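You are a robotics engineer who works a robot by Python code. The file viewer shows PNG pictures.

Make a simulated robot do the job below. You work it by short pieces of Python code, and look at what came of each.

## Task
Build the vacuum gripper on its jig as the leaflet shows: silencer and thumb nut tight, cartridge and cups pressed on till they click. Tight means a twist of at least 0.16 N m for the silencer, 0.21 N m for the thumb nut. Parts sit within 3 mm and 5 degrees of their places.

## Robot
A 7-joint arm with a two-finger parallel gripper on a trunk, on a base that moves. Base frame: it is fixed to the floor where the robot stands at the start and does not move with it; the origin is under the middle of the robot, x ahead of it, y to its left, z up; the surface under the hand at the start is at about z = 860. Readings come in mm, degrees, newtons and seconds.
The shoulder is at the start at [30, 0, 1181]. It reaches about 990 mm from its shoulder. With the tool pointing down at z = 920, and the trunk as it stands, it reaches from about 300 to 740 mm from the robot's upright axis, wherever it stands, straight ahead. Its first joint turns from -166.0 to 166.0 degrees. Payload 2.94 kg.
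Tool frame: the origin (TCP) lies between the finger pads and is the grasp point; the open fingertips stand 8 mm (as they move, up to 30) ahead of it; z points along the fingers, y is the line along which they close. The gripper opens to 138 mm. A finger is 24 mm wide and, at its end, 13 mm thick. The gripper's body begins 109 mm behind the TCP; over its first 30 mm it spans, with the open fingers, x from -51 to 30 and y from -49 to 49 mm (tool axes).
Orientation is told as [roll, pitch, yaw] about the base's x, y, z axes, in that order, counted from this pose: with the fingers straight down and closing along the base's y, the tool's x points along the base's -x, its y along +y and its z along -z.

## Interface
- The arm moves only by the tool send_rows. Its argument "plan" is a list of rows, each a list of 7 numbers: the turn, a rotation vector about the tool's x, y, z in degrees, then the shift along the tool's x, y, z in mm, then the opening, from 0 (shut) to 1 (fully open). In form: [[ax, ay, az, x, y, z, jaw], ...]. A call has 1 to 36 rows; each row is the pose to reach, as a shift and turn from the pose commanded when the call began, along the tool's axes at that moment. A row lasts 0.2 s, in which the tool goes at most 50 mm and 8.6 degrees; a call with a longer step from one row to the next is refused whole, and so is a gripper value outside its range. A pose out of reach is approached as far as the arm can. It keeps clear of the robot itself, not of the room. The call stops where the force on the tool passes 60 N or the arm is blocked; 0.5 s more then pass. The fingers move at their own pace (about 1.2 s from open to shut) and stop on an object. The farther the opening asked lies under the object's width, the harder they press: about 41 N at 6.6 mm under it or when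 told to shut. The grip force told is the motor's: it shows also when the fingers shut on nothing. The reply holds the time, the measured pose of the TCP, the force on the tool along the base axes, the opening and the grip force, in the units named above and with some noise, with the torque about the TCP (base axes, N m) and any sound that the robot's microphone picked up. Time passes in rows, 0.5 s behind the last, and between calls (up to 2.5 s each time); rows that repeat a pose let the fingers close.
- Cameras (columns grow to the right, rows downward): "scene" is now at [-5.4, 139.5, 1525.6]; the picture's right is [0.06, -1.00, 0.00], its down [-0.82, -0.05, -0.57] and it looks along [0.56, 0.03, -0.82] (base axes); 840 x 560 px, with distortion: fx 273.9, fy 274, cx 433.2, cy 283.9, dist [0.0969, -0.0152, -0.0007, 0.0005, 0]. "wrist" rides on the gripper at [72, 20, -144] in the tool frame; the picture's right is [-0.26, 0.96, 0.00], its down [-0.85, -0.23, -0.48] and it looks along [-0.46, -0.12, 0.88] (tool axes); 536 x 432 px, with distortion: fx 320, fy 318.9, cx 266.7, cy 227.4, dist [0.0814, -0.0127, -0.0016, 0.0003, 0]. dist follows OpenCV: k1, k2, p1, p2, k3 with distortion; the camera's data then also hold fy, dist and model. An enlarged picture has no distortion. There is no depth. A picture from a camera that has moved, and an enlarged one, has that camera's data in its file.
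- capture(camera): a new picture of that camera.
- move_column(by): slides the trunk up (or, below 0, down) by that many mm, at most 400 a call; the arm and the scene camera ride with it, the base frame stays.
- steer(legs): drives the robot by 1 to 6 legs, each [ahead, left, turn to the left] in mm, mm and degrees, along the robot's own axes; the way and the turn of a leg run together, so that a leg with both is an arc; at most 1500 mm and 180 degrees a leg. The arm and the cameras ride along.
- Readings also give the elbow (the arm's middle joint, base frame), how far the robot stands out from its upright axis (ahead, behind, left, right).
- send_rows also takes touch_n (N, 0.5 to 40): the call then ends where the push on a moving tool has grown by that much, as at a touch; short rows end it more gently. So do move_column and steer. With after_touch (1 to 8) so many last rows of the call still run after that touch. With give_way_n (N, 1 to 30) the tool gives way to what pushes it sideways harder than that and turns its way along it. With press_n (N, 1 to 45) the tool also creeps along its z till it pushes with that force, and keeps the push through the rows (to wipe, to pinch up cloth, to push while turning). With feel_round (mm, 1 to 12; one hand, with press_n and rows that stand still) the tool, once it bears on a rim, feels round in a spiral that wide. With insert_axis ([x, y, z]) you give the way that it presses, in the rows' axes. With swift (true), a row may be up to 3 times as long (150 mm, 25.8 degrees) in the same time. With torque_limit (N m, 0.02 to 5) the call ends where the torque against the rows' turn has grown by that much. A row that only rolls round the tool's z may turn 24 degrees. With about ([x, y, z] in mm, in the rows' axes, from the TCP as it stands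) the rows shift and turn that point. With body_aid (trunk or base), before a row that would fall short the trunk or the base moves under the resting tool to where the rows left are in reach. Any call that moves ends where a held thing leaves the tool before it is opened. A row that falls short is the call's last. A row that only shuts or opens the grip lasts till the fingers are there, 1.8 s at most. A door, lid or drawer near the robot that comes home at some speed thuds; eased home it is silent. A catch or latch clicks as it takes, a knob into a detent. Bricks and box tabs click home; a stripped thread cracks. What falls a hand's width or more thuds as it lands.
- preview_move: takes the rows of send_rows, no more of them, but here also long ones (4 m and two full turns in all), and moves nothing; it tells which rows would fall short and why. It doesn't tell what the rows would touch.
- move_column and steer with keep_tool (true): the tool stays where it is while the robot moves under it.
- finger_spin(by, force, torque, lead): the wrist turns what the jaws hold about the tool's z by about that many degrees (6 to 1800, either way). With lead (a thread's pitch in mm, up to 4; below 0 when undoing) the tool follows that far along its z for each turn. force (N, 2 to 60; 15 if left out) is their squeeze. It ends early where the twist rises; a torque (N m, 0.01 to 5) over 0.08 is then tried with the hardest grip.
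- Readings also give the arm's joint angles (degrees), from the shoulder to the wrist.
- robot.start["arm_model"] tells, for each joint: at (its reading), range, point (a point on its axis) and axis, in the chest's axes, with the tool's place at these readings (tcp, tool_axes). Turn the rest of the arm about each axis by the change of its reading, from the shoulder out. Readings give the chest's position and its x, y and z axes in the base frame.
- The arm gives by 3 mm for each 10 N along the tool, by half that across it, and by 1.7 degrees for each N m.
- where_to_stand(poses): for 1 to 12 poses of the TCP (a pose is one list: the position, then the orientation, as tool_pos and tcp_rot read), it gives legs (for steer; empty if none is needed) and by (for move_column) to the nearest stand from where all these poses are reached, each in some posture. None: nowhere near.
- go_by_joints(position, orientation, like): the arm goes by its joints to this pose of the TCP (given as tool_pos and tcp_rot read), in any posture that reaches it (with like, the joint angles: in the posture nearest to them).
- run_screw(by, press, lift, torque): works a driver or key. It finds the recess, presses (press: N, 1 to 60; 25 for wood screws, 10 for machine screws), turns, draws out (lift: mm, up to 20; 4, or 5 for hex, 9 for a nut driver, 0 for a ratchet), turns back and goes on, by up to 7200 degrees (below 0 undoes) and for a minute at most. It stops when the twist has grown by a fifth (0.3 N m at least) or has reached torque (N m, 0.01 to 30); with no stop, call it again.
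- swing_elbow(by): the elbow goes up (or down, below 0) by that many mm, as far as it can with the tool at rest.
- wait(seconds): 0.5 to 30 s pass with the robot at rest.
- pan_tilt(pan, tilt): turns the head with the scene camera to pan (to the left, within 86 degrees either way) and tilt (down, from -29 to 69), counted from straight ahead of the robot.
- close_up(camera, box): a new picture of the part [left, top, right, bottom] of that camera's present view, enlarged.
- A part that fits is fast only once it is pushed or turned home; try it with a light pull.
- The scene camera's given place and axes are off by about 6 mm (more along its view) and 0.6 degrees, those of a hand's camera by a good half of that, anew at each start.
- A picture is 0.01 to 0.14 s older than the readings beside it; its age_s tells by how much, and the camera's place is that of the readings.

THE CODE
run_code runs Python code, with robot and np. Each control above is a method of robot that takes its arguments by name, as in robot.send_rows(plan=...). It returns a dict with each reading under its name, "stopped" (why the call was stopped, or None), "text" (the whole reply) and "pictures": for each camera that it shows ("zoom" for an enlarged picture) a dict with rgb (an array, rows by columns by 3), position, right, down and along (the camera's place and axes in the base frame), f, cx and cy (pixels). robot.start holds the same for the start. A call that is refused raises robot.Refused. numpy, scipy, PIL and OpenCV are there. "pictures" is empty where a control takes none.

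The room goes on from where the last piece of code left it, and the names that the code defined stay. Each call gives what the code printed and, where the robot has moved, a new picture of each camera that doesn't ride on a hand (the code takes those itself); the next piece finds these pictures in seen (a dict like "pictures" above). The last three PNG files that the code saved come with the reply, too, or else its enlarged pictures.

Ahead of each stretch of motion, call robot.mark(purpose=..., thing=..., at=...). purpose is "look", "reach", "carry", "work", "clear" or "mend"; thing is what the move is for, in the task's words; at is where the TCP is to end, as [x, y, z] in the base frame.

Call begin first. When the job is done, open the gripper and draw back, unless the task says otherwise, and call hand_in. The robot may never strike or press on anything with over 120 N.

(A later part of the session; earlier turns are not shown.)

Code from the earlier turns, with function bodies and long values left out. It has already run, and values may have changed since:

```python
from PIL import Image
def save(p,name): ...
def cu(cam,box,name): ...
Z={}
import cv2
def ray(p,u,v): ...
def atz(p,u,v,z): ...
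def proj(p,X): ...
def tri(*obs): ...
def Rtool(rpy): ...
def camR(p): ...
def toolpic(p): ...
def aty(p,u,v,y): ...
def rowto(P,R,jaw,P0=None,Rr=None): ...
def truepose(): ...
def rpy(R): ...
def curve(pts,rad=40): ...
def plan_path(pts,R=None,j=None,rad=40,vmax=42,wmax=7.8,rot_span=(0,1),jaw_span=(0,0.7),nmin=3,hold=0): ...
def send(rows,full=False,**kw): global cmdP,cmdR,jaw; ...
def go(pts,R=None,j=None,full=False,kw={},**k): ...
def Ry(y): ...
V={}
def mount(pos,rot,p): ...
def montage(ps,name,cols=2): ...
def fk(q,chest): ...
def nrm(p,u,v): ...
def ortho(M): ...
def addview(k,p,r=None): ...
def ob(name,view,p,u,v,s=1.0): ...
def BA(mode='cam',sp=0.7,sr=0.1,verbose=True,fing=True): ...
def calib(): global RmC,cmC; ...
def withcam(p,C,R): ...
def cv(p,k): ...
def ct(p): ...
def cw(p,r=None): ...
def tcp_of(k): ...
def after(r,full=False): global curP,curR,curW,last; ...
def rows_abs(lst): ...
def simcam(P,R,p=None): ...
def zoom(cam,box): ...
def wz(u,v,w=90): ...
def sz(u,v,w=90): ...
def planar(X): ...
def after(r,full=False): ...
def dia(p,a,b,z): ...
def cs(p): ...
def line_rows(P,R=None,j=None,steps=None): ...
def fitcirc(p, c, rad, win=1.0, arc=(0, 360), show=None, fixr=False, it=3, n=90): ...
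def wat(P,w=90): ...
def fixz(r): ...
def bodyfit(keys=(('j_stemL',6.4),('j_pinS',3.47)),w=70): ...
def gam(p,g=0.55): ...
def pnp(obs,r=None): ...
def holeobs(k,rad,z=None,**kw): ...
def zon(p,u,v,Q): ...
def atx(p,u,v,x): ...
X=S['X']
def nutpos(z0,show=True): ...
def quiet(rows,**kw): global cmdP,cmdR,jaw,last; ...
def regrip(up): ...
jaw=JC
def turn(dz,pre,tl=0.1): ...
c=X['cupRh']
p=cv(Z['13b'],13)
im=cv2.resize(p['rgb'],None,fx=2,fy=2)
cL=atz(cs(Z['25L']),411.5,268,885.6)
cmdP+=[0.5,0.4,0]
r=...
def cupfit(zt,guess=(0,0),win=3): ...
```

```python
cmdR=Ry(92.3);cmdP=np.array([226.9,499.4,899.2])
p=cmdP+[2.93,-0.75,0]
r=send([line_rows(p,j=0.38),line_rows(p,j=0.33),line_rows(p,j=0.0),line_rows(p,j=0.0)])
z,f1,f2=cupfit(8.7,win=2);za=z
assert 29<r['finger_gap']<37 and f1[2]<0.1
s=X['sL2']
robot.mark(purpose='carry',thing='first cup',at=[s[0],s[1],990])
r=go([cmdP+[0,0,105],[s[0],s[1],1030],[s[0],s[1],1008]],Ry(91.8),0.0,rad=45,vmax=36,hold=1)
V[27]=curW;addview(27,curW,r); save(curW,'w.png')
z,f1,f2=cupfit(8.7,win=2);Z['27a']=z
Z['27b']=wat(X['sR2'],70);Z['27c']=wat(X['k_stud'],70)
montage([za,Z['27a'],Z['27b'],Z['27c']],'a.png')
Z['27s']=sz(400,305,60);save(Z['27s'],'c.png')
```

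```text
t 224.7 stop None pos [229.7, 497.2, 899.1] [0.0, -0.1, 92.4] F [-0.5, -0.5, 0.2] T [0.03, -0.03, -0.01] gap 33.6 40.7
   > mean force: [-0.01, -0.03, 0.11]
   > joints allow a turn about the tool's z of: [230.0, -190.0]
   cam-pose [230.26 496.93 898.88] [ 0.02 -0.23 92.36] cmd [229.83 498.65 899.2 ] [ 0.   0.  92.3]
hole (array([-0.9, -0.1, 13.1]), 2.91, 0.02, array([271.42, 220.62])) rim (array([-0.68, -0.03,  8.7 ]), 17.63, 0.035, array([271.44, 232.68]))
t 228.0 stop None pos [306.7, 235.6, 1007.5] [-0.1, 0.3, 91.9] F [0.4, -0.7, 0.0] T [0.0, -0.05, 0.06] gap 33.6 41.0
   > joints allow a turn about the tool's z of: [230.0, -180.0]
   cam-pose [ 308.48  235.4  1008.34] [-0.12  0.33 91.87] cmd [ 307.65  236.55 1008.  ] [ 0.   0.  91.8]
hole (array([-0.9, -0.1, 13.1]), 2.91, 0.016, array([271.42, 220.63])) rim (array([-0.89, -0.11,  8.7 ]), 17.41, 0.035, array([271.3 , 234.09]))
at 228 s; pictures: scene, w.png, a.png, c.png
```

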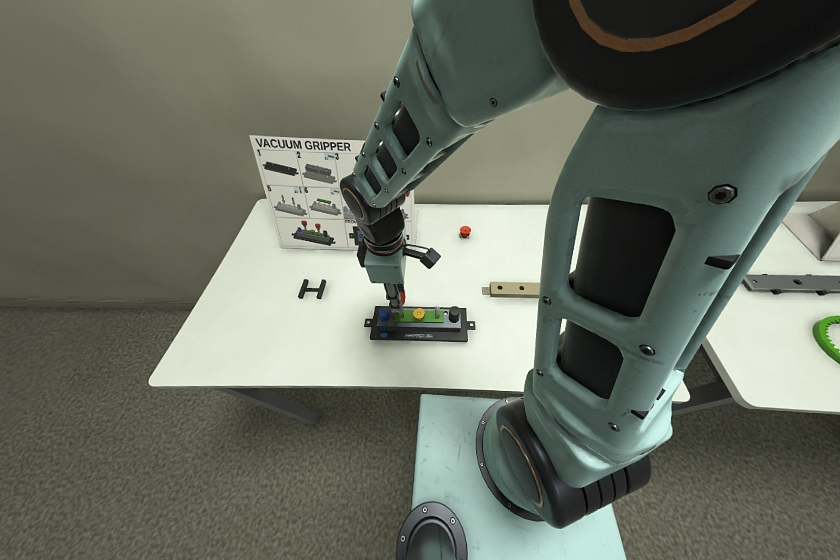

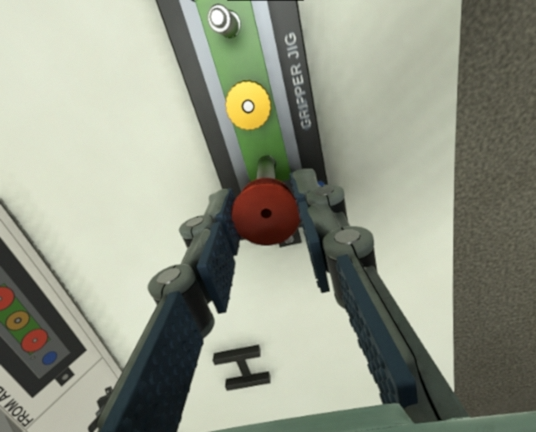

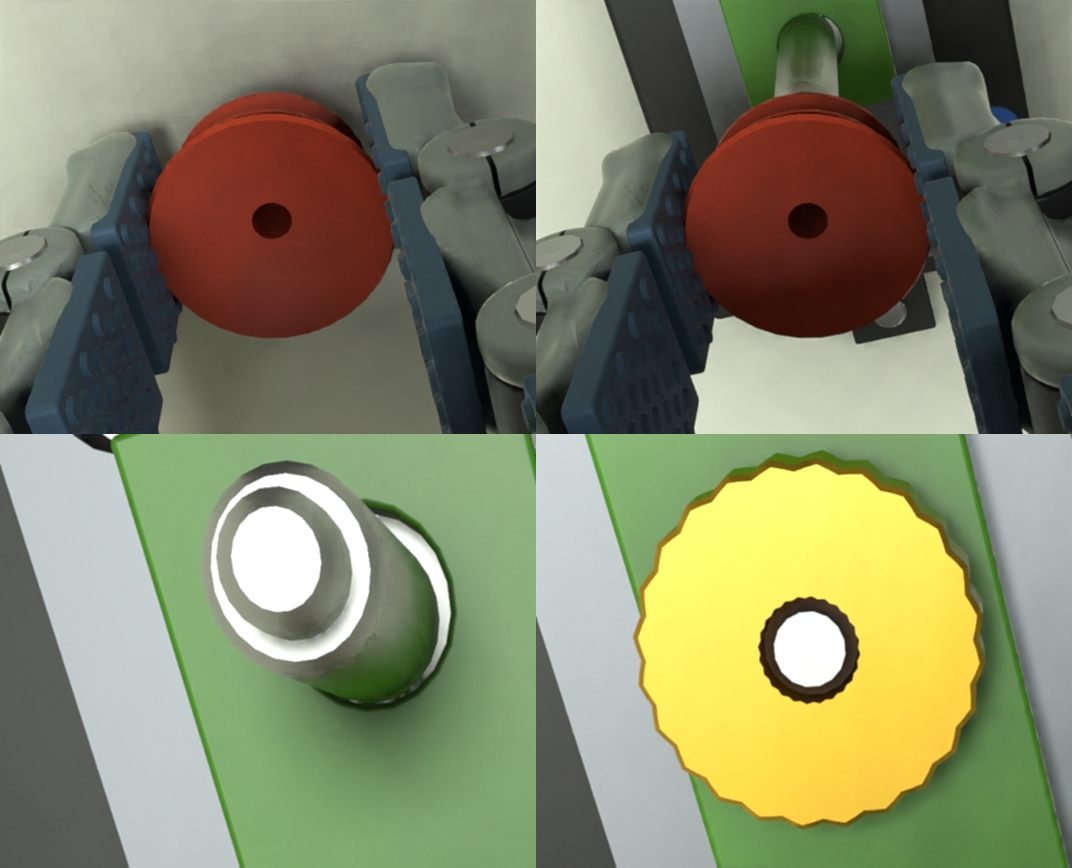

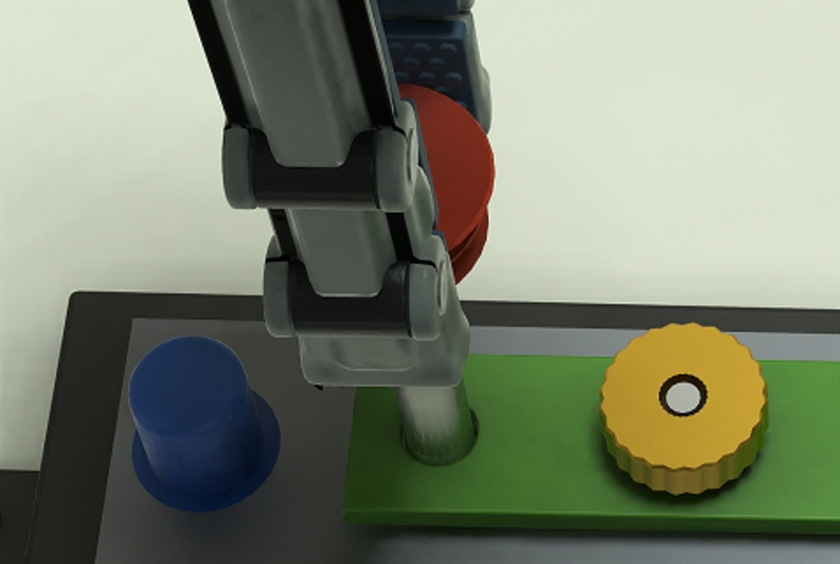

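```python
obs=[(X['sR2'],Z['27b'],276,558.5-434),(X['k_stud'],Z['27c'],809.7-536,649-434)]
P,R=pnp(obs);print('stem in tool',R.T@(X['sL2']-P))
tip=np.array([-0.9,-0.1,38.4]);d=X['sL2']-(P+R@tip);print(d)
print('check lateral', proj(withcam(Z['27a'],P+R@cmC,R@RmC),[X['sL2'][0],X['sL2'][1],930]))
assert np.linalg.norm(d[:2])<2.5
tx,ty=cmdP[:2]+d[:2]
rows=[line_rows([tx,ty,z]) for z in [1005,1002,1000]+list(np.arange(998.5,985,-1.1))]
r=send(rows,touch_n=5);fixz(r)
save(curW,'w.png');z,f1,f2=cupfit(8.7,win=2);save(sz(400,305,60),'c.png')
```

```text
pnp [ 307.11  235.47 1007.68] [-0.13  0.31 91.88] cost 0.19
stem in tool [-1.32 -0.47 48.55]
[  0.38   0.38 -10.15]
check lateral [271.71  79.07]
t 231.2 stop stopped in row 13: the force on the tool changed by as much as was asked; the commanded pose now lies on the row's line, as far along as the tool got pos [307.3, 236.0, 991.9] [-0.2, 0.1, 91.7] F [-0.7, -0.5, -1.9] T [0.1, -0.07, -0.01] gap 33.6 41.2
   > joints allow a turn about the tool's z of: [280.0, -180.0]
   > heard: snap
   > stopped in row 13: the force on the tool changed by as much as was asked; the commanded pose now lies on the row's line, as far along as the tool got
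   cam-pose [308.95 235.28 991.88] [-0.33  0.11 91.89] cmd [308.03 236.93 985.3 ] [ 0.   0.  91.8]
hole (array([-0.91, -0.1 , 13.1 ]), 2.91, 0.013, array([271.47, 220.69])) rim (array([-0.89, -0.11,  8.7 ]), 17.44, 0.02, array([271.27, 234.08]))
at 231 s; pictures: scene, w.png, a.png, c.png
```

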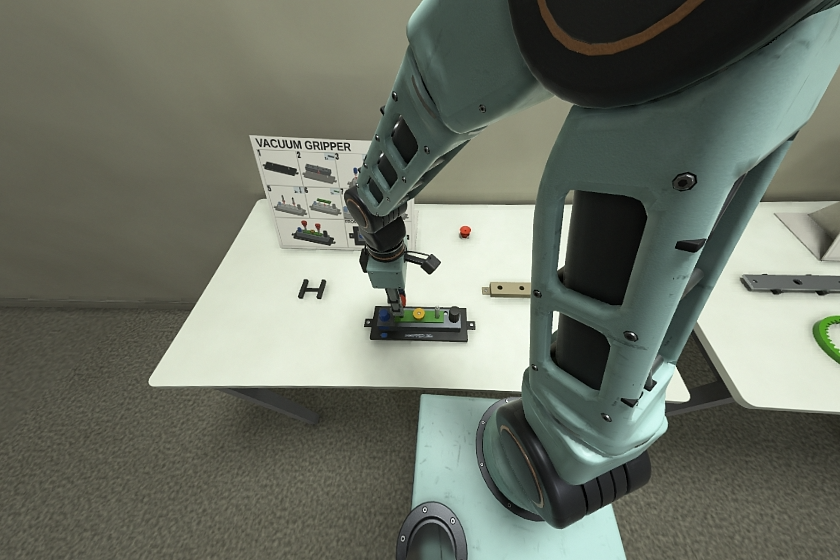

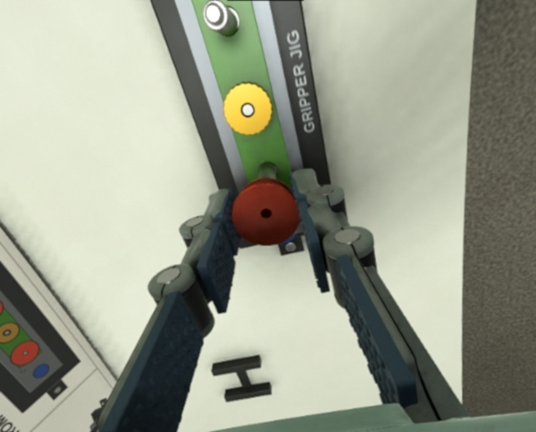

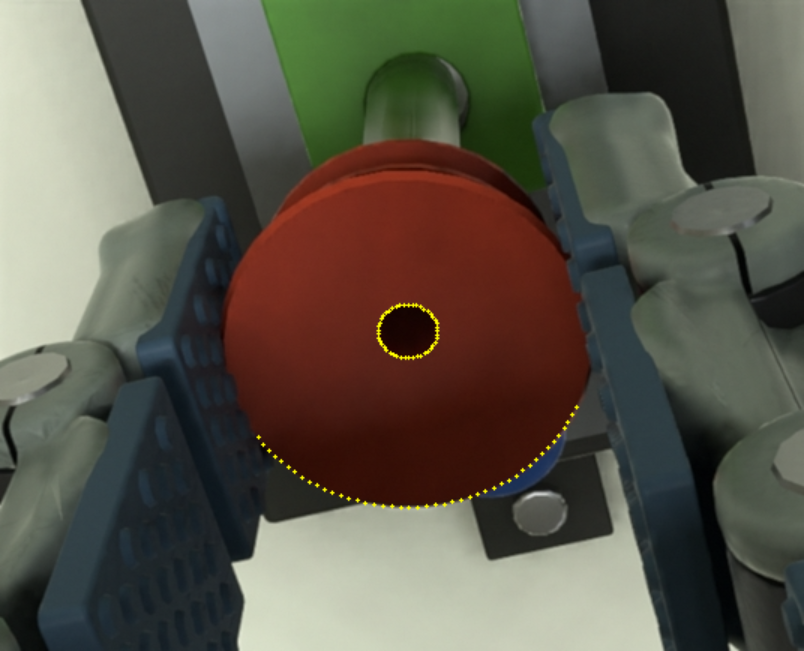

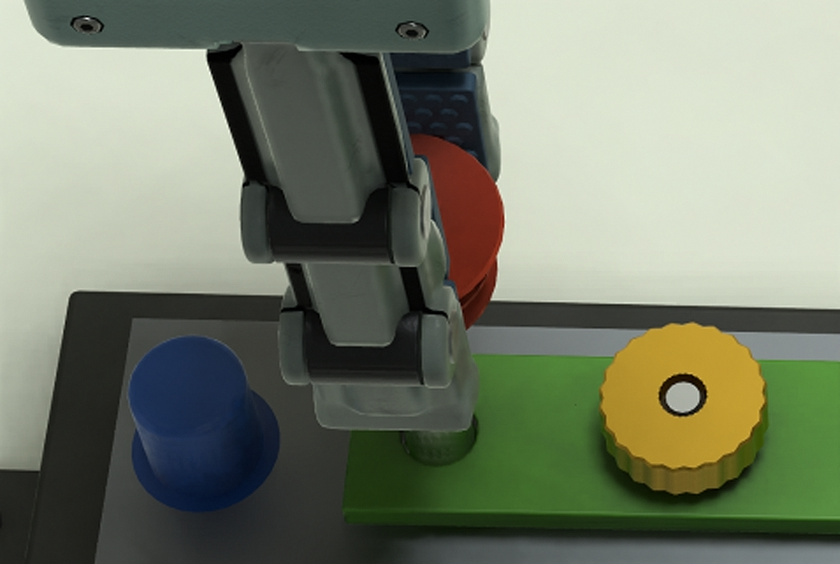

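```python
def pose_now():
    o=[]
    for k,rad in(('sR2',2.8),('k_stud',3.0)):
        z=wat(X[k],70);g=z['rgb'].astype(float).min(2);c0=proj(cw(z),X[k])
        f=fitcirc(cw(z),X[k],rad,1.1);o.append((X[k],z,*f[3]));print('  ',k,f[0]-X[k],f[1],f[2])
    return pnp(o)
pose_now()
p=cv(Z['21b'],21)
for zz in(950,951,952,953):print(zz,fitcirc(p,atz(p,814-536,192,zz),4.9,0.5,arc=(170,360))[:3],X['sR2'])
robot.mark(purpose='work',thing='first cup',at=[307.7,236,991])
z0=cmdP[2]
r=send([line_rows([tx,ty,z0-d]) for d in(1.5,3,4.5,5.7,6.4,6.4,6.4)])
pose_now();z,f1,f2=cupfit(8.7,win=2)
```

```text
sR2 [-0.45  0.68  0.  ] 2.82 0.014
   k_stud [-0.49  0.81  0.  ] 3.05 0.018
pnp [307.62 235.27 991.51] [-0.28  0.11 91.79] cost 0.5
950 (array([310.95, 146.79, 950.  ]), 5.3, 0.013) [310.6  146.31 959.14]
951 (array([310.79, 146.57, 951.  ]), 5.25, 0.012) [310.6  146.31 959.14]
952 (array([310.63, 146.35, 952.  ]), 5.21, 0.012) [310.6  146.31 959.14]
953 (array([310.47, 146.14, 953.  ]), 5.16, 0.012) [310.6  146.31 959.14]
t 232.6 stop None pos [307.2, 236.1, 991.9] [-0.3, 0.1, 91.7] F [-1.4, -1.1, 12.6] T [0.02, 0.0, 0.01] gap 33.6 41.1
   > mean force: [-1.31, -1.77, 12.32]
   > joints allow a turn about the tool's z of: [280.0, -180.0]
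   cam-pose [308.89 235.27 991.8 ] [-0.39  0.11 91.89] cmd [308.03 236.93 985.5 ] [ 0.   0.  91.8]
   sR2 [-0.49  0.78  0.  ] 2.82 0.004
   k_stud [-0.48  0.91  0.  ] 3.05 0.016
pnp [307.54 235.27 991.56] [-0.35  0.12 91.79] cost 0.52
hole (array([-0.91, -0.1 , 13.1 ]), 2.92, 0.018, array([271.48, 220.68])) rim (array([-0.9 , -0.11,  8.7 ]), 17.43, 0.022, array([271.28, 234.17]))
at 233 s; pictures: scene, a.png
```

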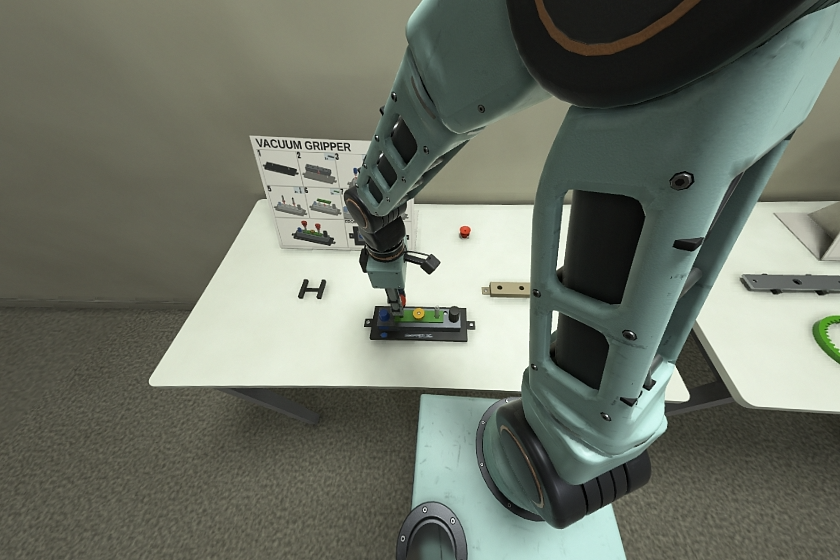

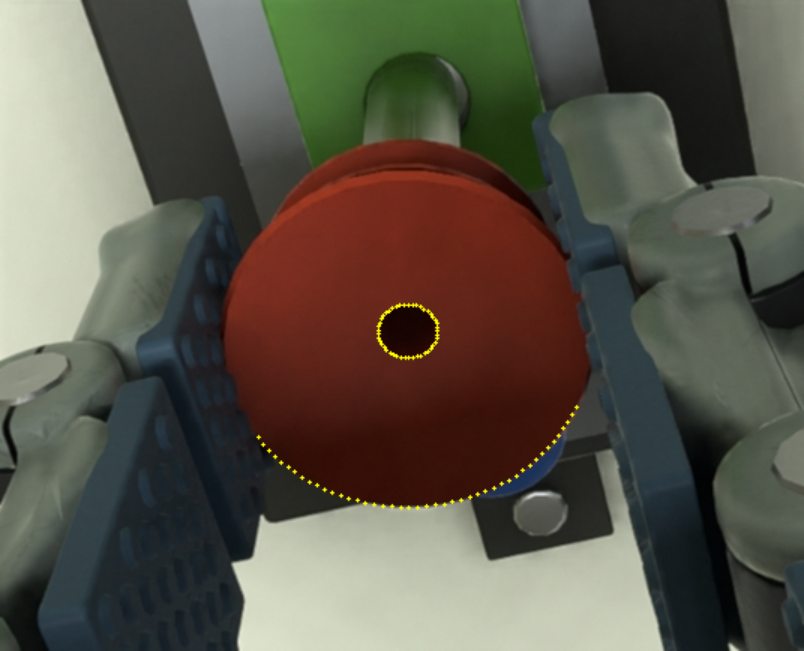

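```python
r=send([line_rows([tx,ty,z]) for z in(987.5,990,991.6,992.3,992.3,992.3,992.3)])
pose_now();z,f1,f2=cupfit(8.7,win=2)
```

```text
t 234.1 stop None pos [307.2, 236.0, 991.9] [-0.3, 0.1, 91.7] F [-0.8, -0.8, -3.3] T [0.06, -0.07, -0.03] gap 33.6 40.7
   > mean force: [-0.14, -0.42, -3.53]
   > joints allow a turn about the tool's z of: [280.0, -180.0]
   cam-pose [308.88 235.23 991.87] [-0.37  0.13 91.88] cmd [308.03 236.93 992.3 ] [ 0.   0.  91.8]
   sR2 [-0.47  0.7   0.  ] 2.82 0.002
   k_stud [-0.46  0.85  0.  ] 3.05 0.016
pnp [307.55 235.27 991.55] [-0.34  0.13 91.78] cost 0.45
hole (array([-0.91, -0.1 , 13.1 ]), 2.91, 0.022, array([271.47, 220.69])) rim (array([-0.91, -0.12,  8.7 ]), 17.43, 0.022, array([271.27, 234.22]))
at 234 s; pictures: scene, a.png
```

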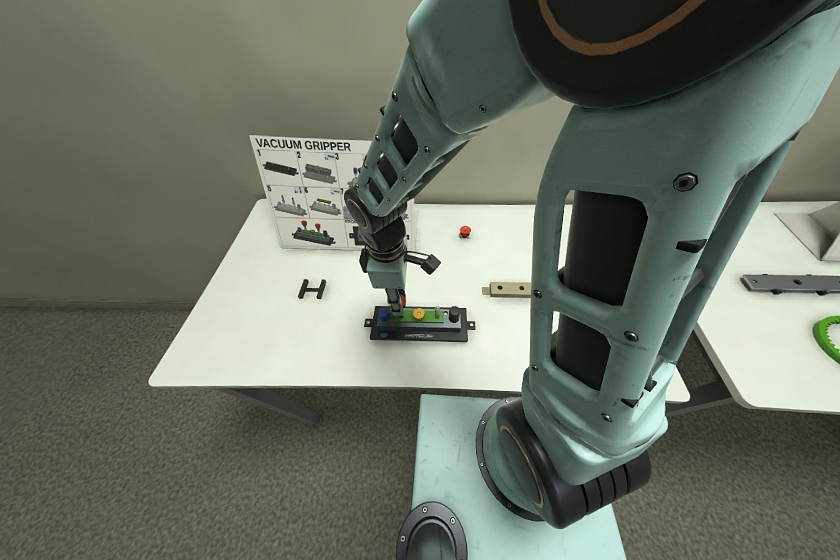

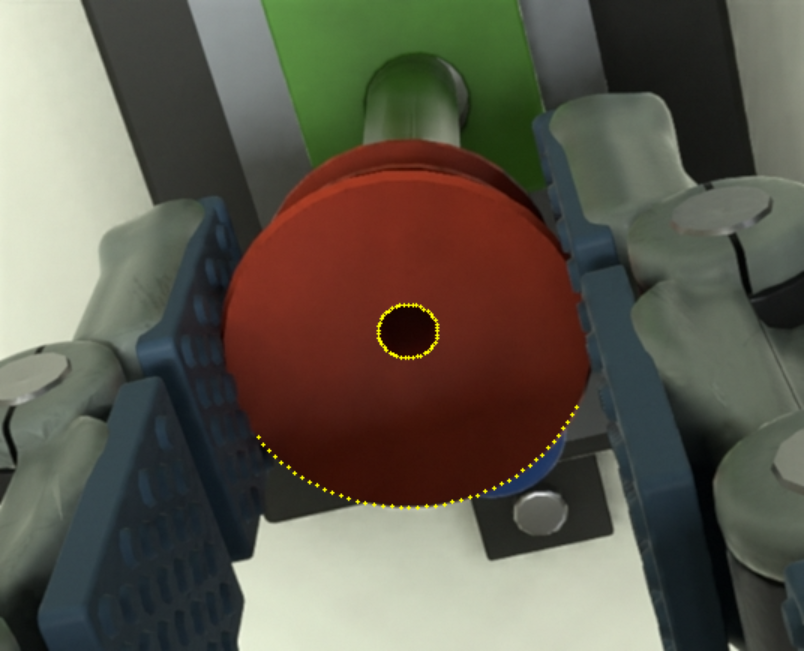

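```python
sc=cs(seen['scene'])
for uv in[(416,252),(418,211),(281,249)]:print(atz(sc,*uv,860.5))
for x in(600,650,700):
    o,d=ray(sc,414,142);print(o+d*(x-o[0])/d[0])
zc=sz(465,232,50);print(fitcirc(cs(zc),[636.5,71.2,890],17.5,1.5,arc=(-90,90)))
```

```text
[559.68 225.49 860.5 ]
[748.49 235.56 860.5 ]
[545.96 647.3  860.5 ]
[ 600.    214.09 1186.21]
[ 650.    220.66 1157.95]
[ 700.    227.23 1129.69]
(array([636.32,  71.2 , 890.  ]), 17.71, 0.052, array([426.4 , 241.41]))
at 234 s; pictures: 388_zoom.png
```

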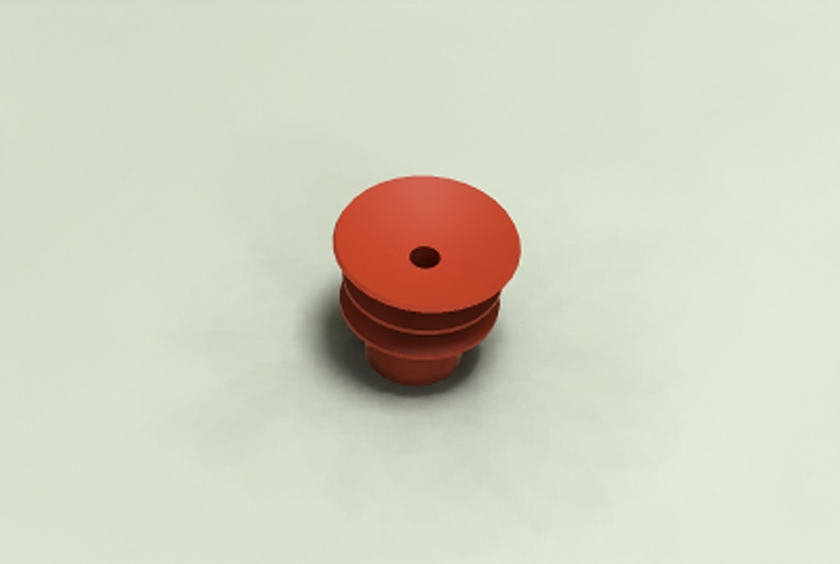

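```python
robot.mark(purpose='clear',thing='first cup',at=[307.7,236,1030])
r=quiet([line_rows([tx,ty,991.3],j=0.42)])
cmdP+=[-0.5,-1.1,0.3]
c=X['cupRh']
robot.mark(purpose='reach',thing='second cup',at=[c[0],c[1],899])
r=go([[cmdP[0],cmdP[1],1050],[c[0],c[1],985],[c[0],c[1],900.5]],Ry(91.8),0.42,rad=28,vmax=38,hold=1)
V[28]=curW; save(curW,'w.png')
z,f1,f2=cupfit(r['tool_pos'][2]-890)
Z['28s']=sz(420,308,90);save(Z['28s'],'c.png')
```

```text
t 234.9 [307.3, 236.1, 992.1] [-0.3, 0.1, 91.7] F [-0.3, -0.4, 0.3] T [0.06, 0.01, 0.0] gap 58.1 0.1 []
t 238.8 stop None pos [636.7, 69.8, 900.7] [0.1, 0.1, 91.8] F [0.4, 0.4, 0.0] T [0.02, 0.02, -0.01] gap 58.1 0.0
   > joints allow a turn about the tool's z of: [290.0, -110.0]
   cam-pose [637.87  69.87 900.87] [-0.05  0.04 91.71] cmd [636.56  71.15 900.5 ] [ 0.   0.  91.8]
hole (array([-1.01,  0.42, 15.1 ]), 2.92, 0.01, array([275.06, 214.52])) rim (array([-0.89,  0.45, 10.7 ]), 17.63, 0.024, array([275.05, 227.  ]))
at 239 s; pictures: scene, w.png, a.png, c.png
```

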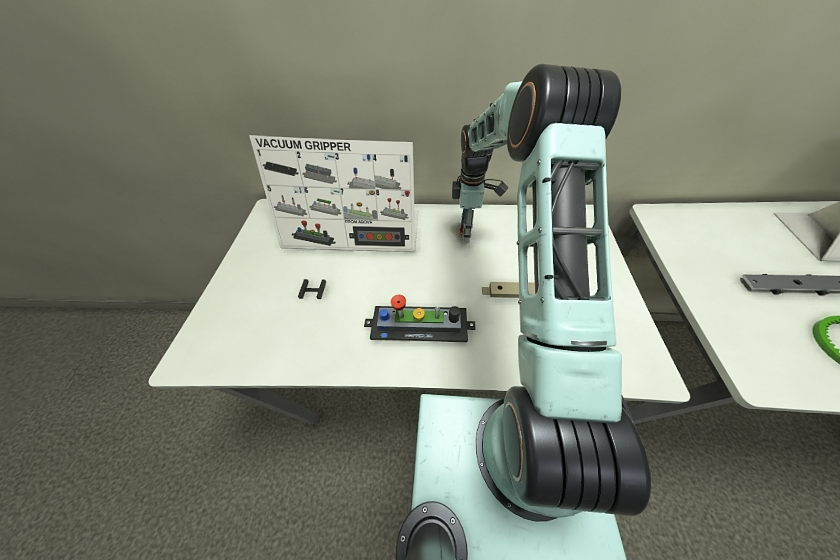

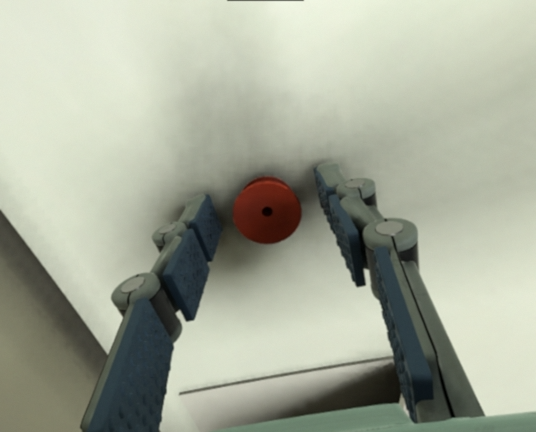

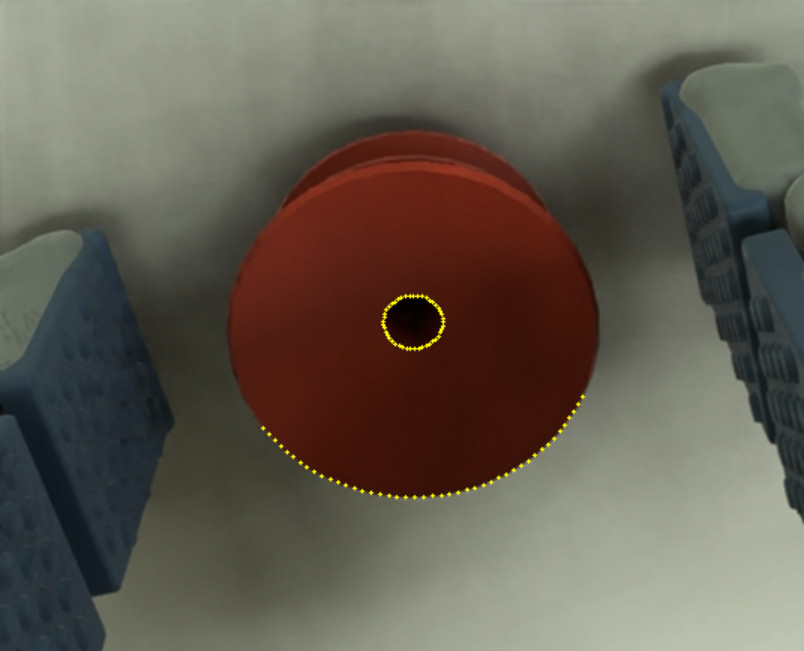

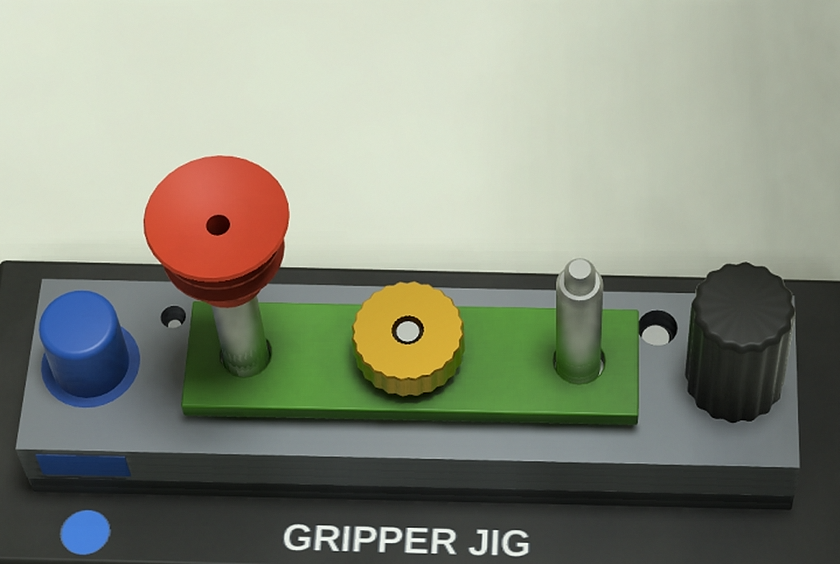

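```python
s28=cs(Z['28s']);print('sR now',atz(s28,580,268,X['sR2'][2]),X['sR2'],'stud',atz(s28,407.5,331,X['k_stud'][2]),X['k_stud'])
p=cmdP+[-0.45,0.9,-1.2]
r=send([line_rows(p,j=0.35),line_rows(p,j=0.0),line_rows(p,j=0.0)])
z,f1,f2=cupfit(9.4,win=2);za=z
assert 29<r['finger_gap']<37 and f1[2]<0.1
s=X['sR2']
robot.mark(purpose='carry',thing='second cup',at=[s[0],s[1],992])
r=go([cmdP+[0,0,90],[s[0],s[1],1030],[s[0],s[1],1009]],Ry(91.8),0.0,rad=45,vmax=36,hold=1)
V[29]=curW;addview(29,curW,r); save(curW,'w.png')
z,f1,f2=cupfit(9.4,win=2);Z['29a']=z
Z['29e']=wz(240,60,170);Z['29b']=wz(262,165,80)
montage([za,Z['29a'],Z['29e'],Z['29b']],'a.png')
Z['29s']=sz(437,305,60);save(Z['29s'],'c.png')
```

```text
sR now [310.76 146.07 959.14] [310.6  146.31 959.14] stud [309.37 191.66 922.93] [309.38 191.82 922.93]
t 239.9 stop None pos [636.0, 71.1, 899.1] [0.1, 0.1, 91.8] F [0.7, -0.3, 0.1] T [0.02, -0.05, 0.0] gap 34.6 40.8
   > mean force: [-0.04, -0.2, -0.36]
   > joints allow a turn about the tool's z of: [290.0, -110.0]
   cam-pose [638.17  71.14 899.35] [-0.08  0.14 91.78] cmd [636.11  72.05 899.3 ] [ 0.   0.  91.8]
hole (array([-0.24, -0.26, 13.8 ]), 2.94, 0.025, array([269.23, 214.88])) rim (array([-0.1 , -0.23,  9.4 ]), 17.7, 0.031, array([269.07, 227.31]))
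t 243.6 stop None pos [310.5, 146.0, 1010.0] [0.1, 0.1, 91.8] F [-0.4, 0.0, 0.5] T [-0.04, 0.02, 0.02] gap 34.6 41.0
   > joints allow a turn about the tool's z of: [240.0, -110.0]
   cam-pose [ 312.76  146.11 1009.36] [ 0.03  0.02 91.72] cmd [ 310.6   146.31 1009.  ] [ 0.   0.  91.8]
hole (array([-0.25, -0.26, 13.8 ]), 2.93, 0.021, array([269.27, 214.96])) rim (array([-0.2 , -0.26,  9.4 ]), 17.61, 0.037, array([269.04, 227.97]))
at 244 s; pictures: scene, w.png, a.png, c.png
```

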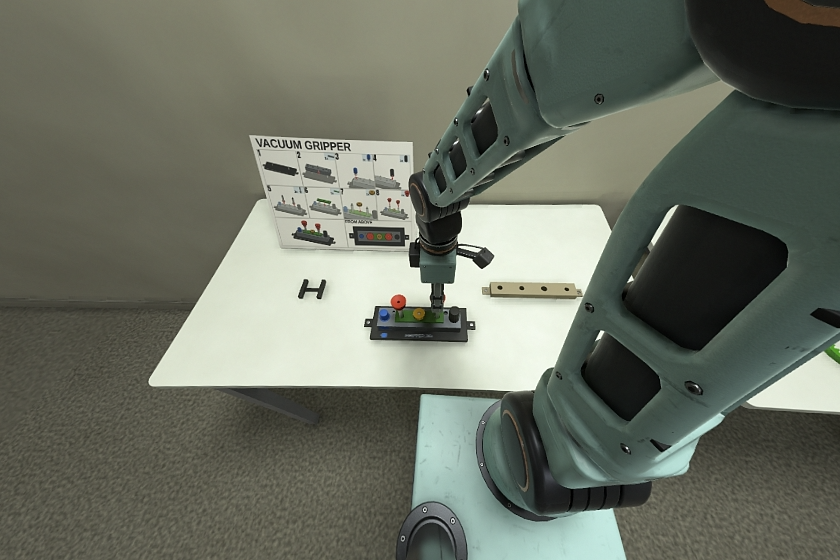

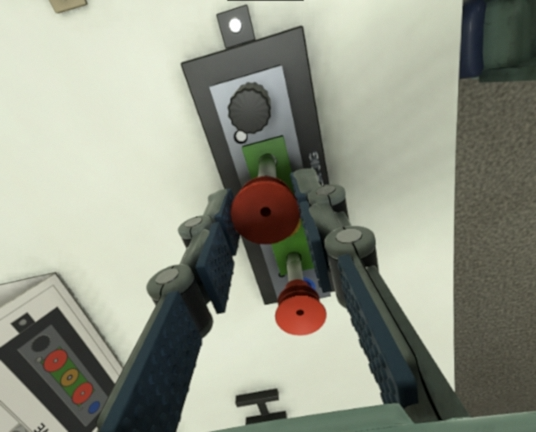

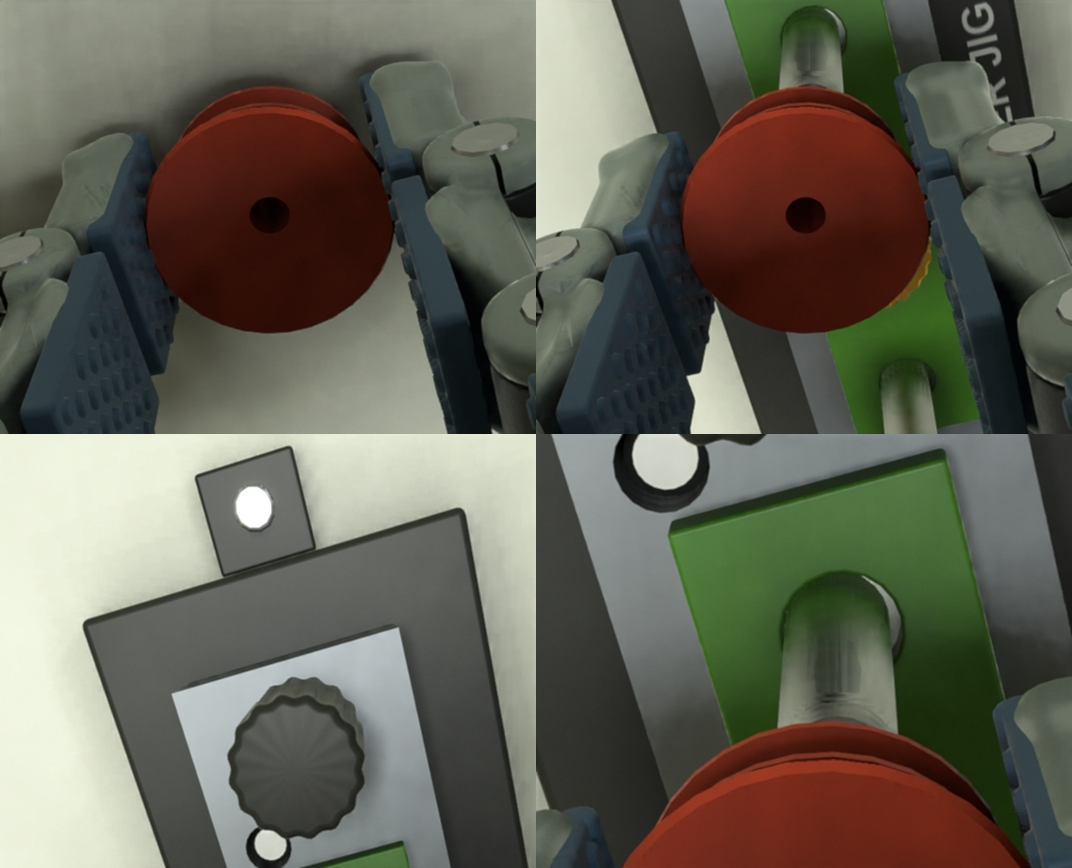

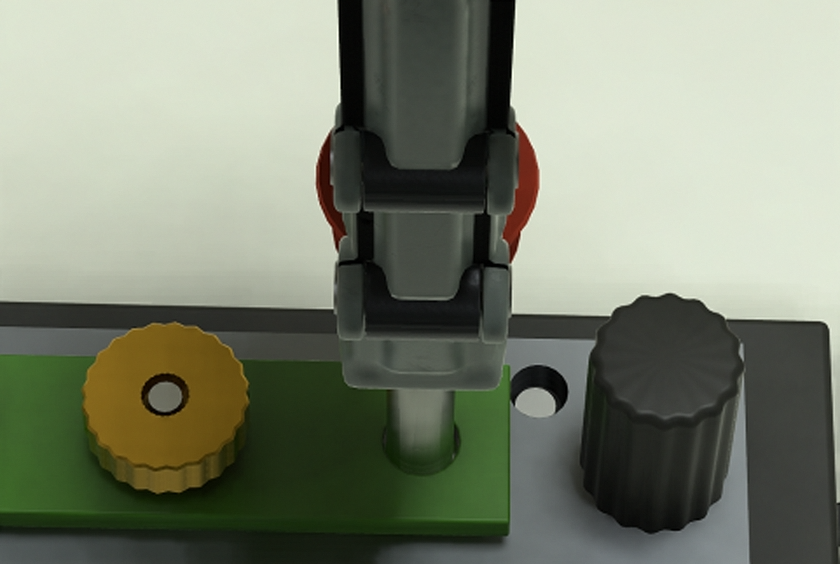

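```python
obs=[(X['jigBoltR'],Z['29e'],254,507.5-434),(X['k_nearR'],Z['29e'],398.5,627.5-434),(X['k_farR'],Z['29e'],171.5,694-434)]
P,R=pnp(obs);st=np.array([310.7,146.2,959.14]);print('stem in tool',R.T@(st-P))
tip=np.array([-0.2,-0.26,39.1]);d=st-(P+R@tip);print(d)
print('check lateral', proj(withcam(Z['29b'],P+R@cmC,R@RmC),[st[0],st[1],930]),(778+897)/2-536)
print('scene cup y',atz(cs(Z['29s']),(317+539)/2,178,P[2]-9.4),P+R@[-0.2,-0.26,9.4])
assert np.linalg.norm(d[:2])<2.5
tx,ty=cmdP[:2]+d[:2]
rows=[line_rows([tx,ty,z]) for z in [1006,1003,1001]+list(np.arange(999.2,985.5,-1.1))]
r=send(rows,touch_n=6);fixz(r)
save(curW,'w.png');z,f1,f2=cupfit(9.4,win=2);save(sz(437,305,60),'c.png')
```

```text
pnp [ 311.19  145.79 1009.97] [ 0.05  0.07 91.77] cost 0.4
stem in tool [-0.49  0.43 50.83]
[ -0.71   0.25 -11.73]
check lateral [300.12 256.77] 301.5
scene cup y [ 310.39  145.59 1000.57] [ 311.44  145.98 1000.57]
t 246.8 stop stopped in row 13: the force on the tool changed by as much as was asked; the commanded pose now lies on the row's line, as far along as the tool got pos [310.2, 145.7, 991.1] [0.1, 0.1, 91.8] F [0.7, 1.1, -1.5] T [0.04, -0.03, -0.01] gap 34.6 40.4
   > joints allow a turn about the tool's z of: [240.0, -170.0]
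   > heard: snap
   > stopped in row 13: the force on the tool changed by as much as was asked; the commanded pose now lies on the row's line, as far along as the tool got
   cam-pose [311.13 146.77 991.17] [-0.08 -0.03 91.8 ] cmd [309.89 146.56 986.  ] [ 0.   0.  91.8]
hole (array([-0.26, -0.26, 13.8 ]), 2.93, 0.02, array([269.28, 214.97])) rim (array([-0.3 , -0.27,  9.4 ]), 17.54, 0.033, array([269.13, 228.59]))
at 247 s; pictures: scene, w.png, a.png, c.png
```

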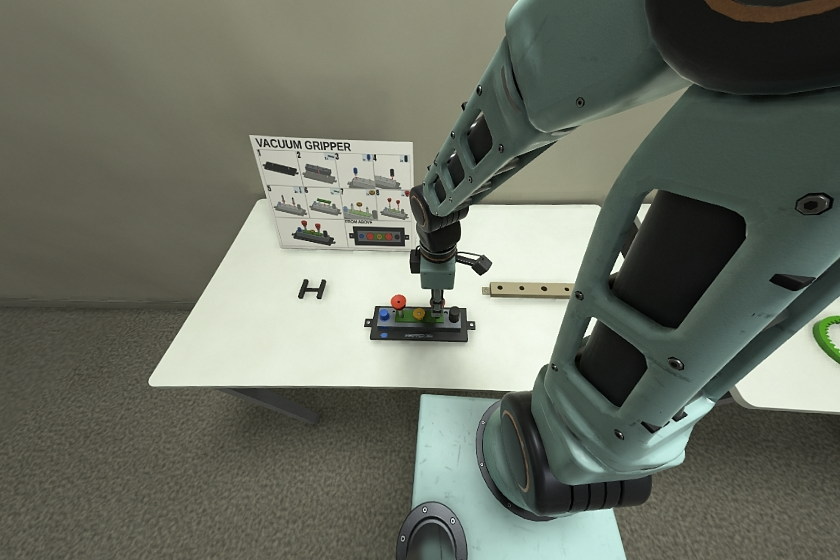

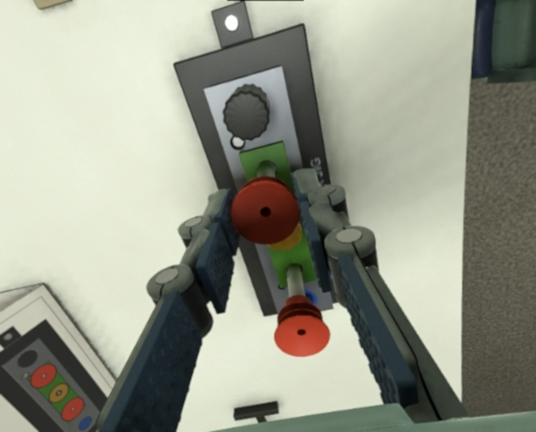

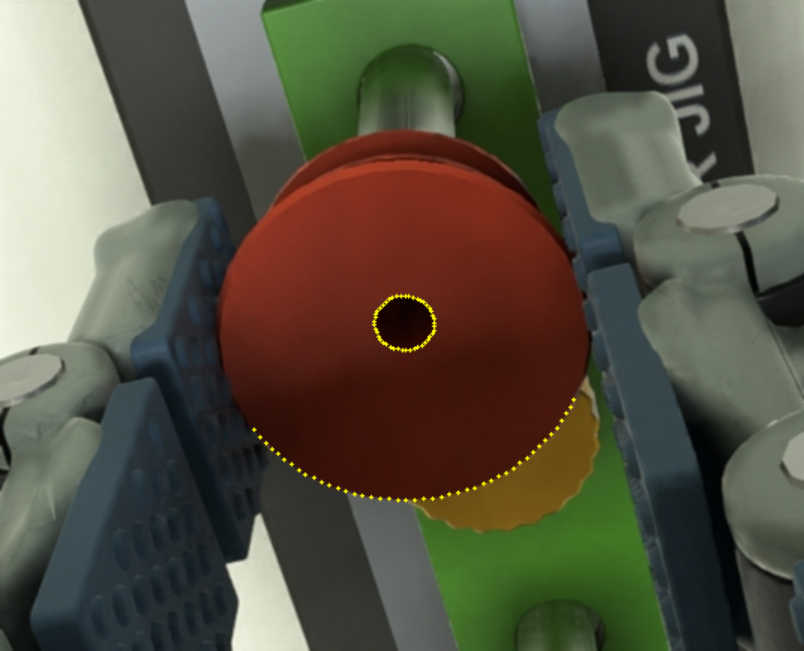

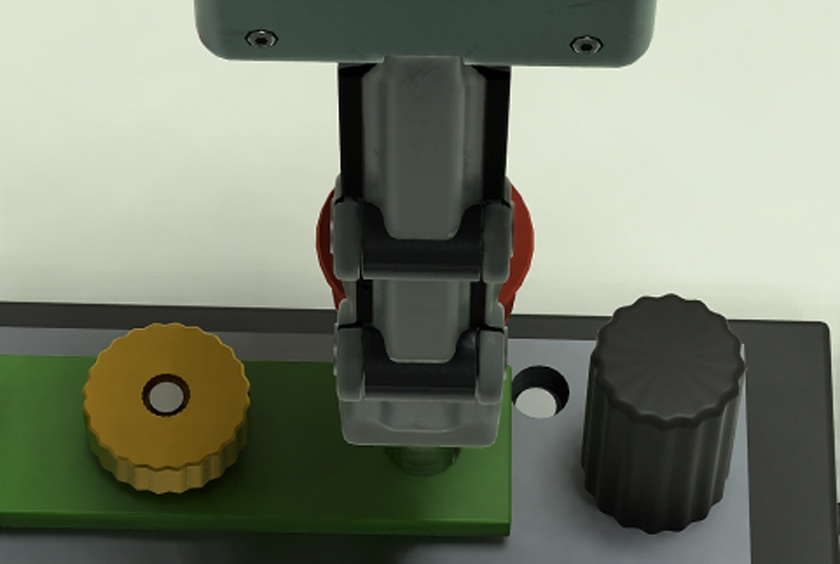

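```python
robot.mark(purpose='work',thing='second cup',at=[310.6,146.2,991])
z0=cmdP[2]
r=send([line_rows([tx,ty,z0-d]) for d in(1.5,3.5,5.2,6.2,6.2,6.2)])
r=send([line_rows([tx,ty,z0-d]) for d in(4.2,1.8,0.2,-0.6,-0.6,-0.6,-0.6)])
z,f1,f2=cupfit(9.4,win=2)
```

```text
t 248.1 stop None pos [310.2, 145.7, 991.1] [0.0, 0.1, 91.8] F [-0.5, -0.5, 17.9] T [-0.04, 0.11, 0.0] gap 34.6 40.6
   > mean force: [-1.45, -0.42, 14.77]
   > joints allow a turn about the tool's z of: [240.0, -170.0]
   cam-pose [311.13 146.8  991.14] [-0.12  0.   91.81] cmd [309.89 146.56 984.9 ] [ 0.   0.  91.8]
t 249.6 stop None pos [310.3, 145.7, 991.1] [0.1, 0.1, 91.8] F [0.4, 1.0, -3.2] T [-0.03, -0.01, 0.01] gap 34.6 40.6
   > mean force: [-0.17, -0.06, -3.39]
   > joints allow a turn about the tool's z of: [240.0, -170.0]
   cam-pose [311.07 146.77 991.11] [-0.06  0.01 91.81] cmd [309.89 146.56 991.7 ] [ 0.   0.  91.8]
hole (array([-0.26, -0.26, 13.8 ]), 2.93, 0.025, array([269.28, 214.99])) rim (array([-0.3 , -0.27,  9.4 ]), 17.55, 0.024, array([269.14, 228.58]))
at 250 s; pictures: scene, a.png
```

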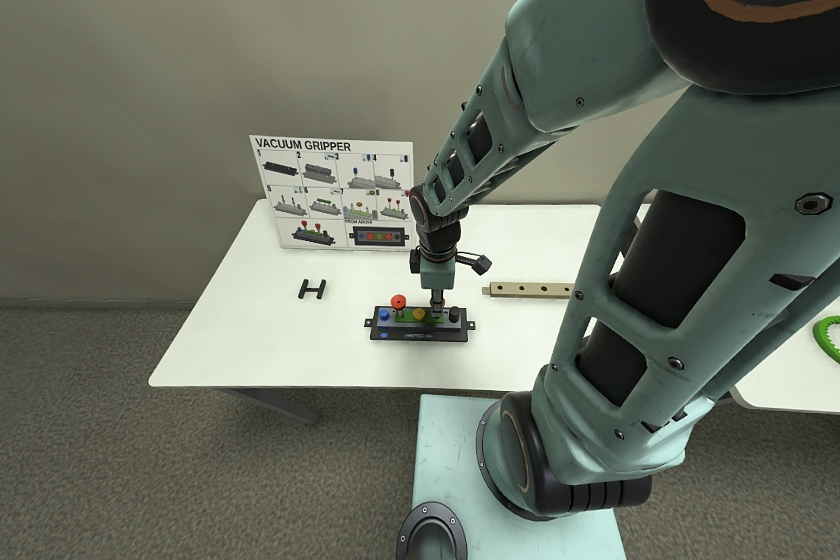

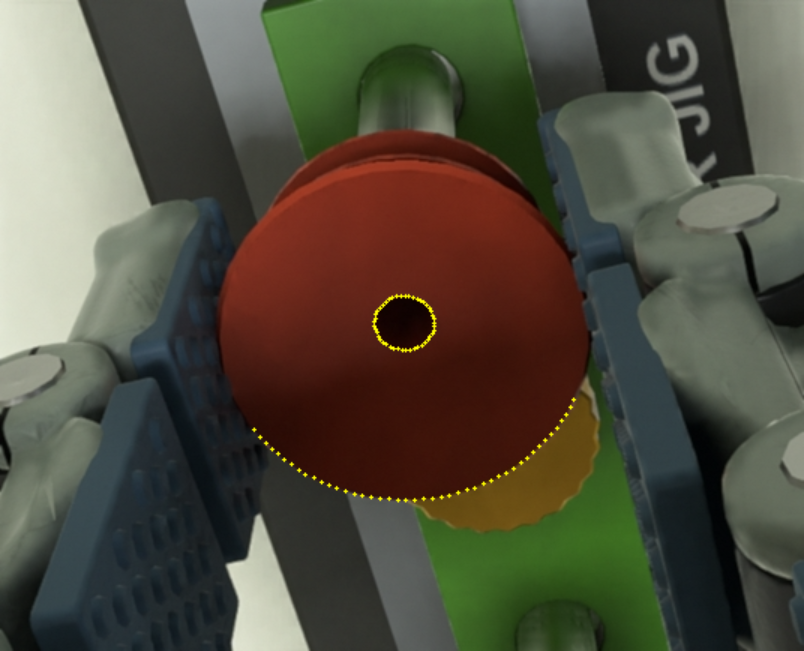

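```python
robot.mark(purpose='clear',thing='second cup',at=[385,20,1095])
r=quiet([line_rows([tx,ty,z0-0.5],j=0.42)])
r=go([[tx,ty,1060],[385,20,1095]],Ry(91.8),1.0,rad=30,vmax=36,jaw_span=(0.3,0.9),hold=1)
save(curW,'w.png')
Z['30s']=sz(420,308,120);save(Z['30s'],'c.png')
Z['30a']=wat([309,192,935],190);save(Z['30a'],'a.png')
s=cs(Z['30s'])
for k in('sL2','sR2'):
    for zz in(981.9,):
        print(k,X[k],fitcirc(s,[X[k][0],X[k][1],zz],17.6,1.5,arc=(-90,90))[:3])
```

```text
t 250.4 [310.5, 145.8, 991.5] [0.1, 0.1, 91.8] F [0.1, -0.1, 0.0] T [-0.02, 0.01, 0.03] gap 58.2 0.2 []
t 254.7 stop None pos [384.9, 20.4, 1094.8] [-0.2, 0.2, 91.9] F [0.8, 0.2, 0.4] T [-0.02, 0.02, 0.02] gap 137.6 0.0
   > joints allow a turn about the tool's z of: [250.0, -150.0]
   cam-pose [ 386.92   18.85 1095.37] [-0.17  0.15 91.91] cmd [ 385.   20. 1095.] [ 0.   0.  91.8]
sL2 [307.65 236.55 959.12] (array([307.47, 235.99, 981.9 ]), 17.9, 0.038)
sR2 [310.6  146.31 959.14] (array([310.19, 146.02, 981.9 ]), 17.92, 0.05)
at 255 s; pictures: scene, w.png, c.png, a.png
```

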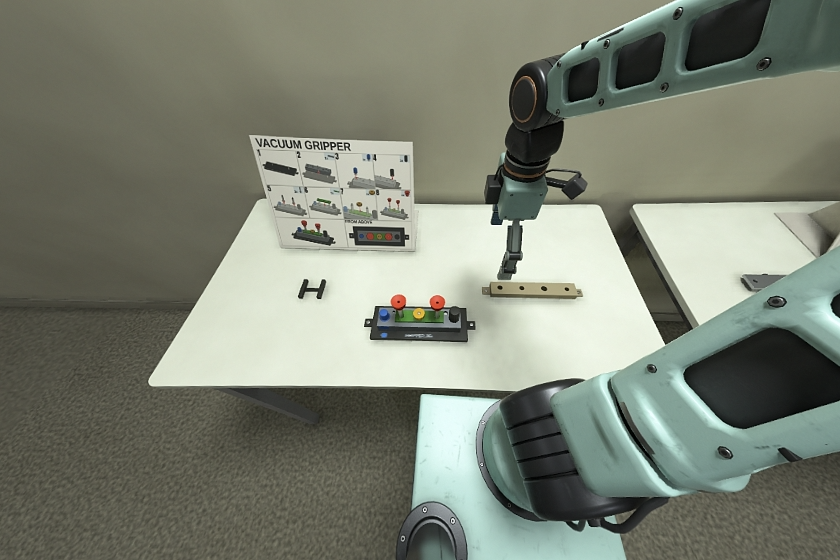

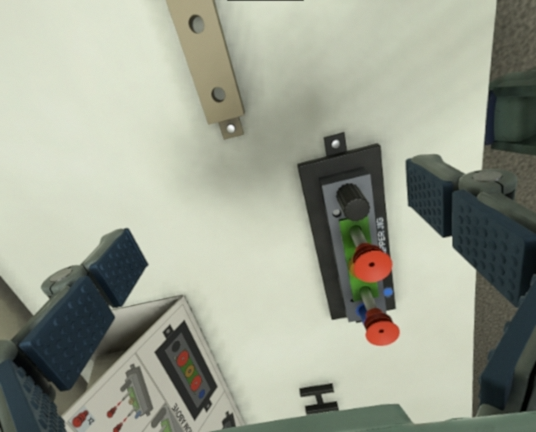

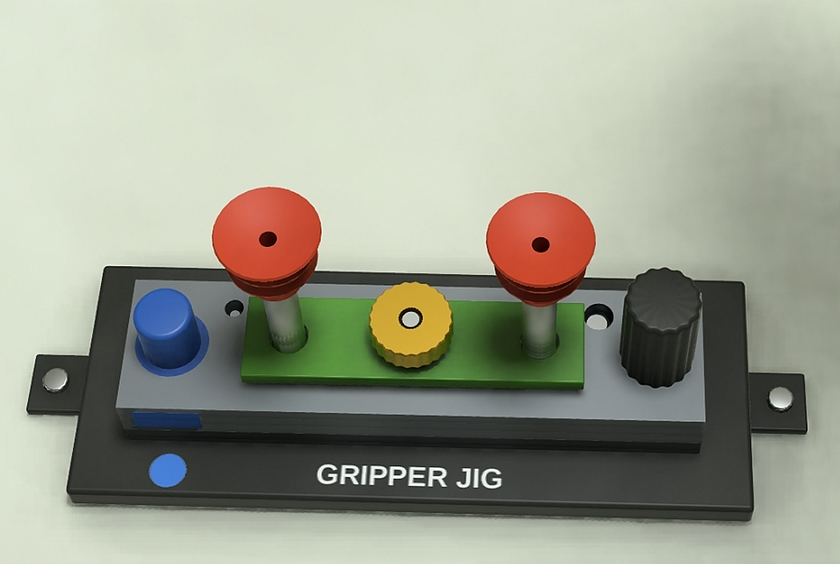

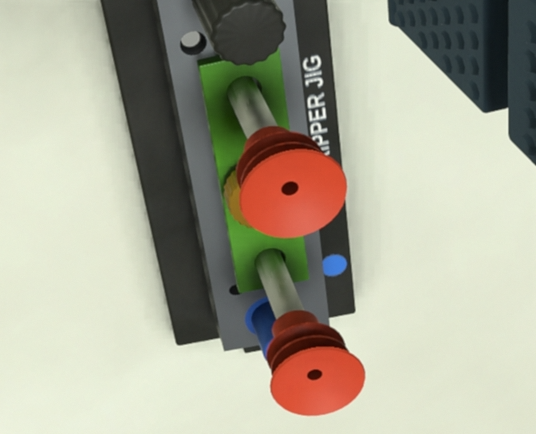

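Request:
hand_in()

```text
Handed in.
```

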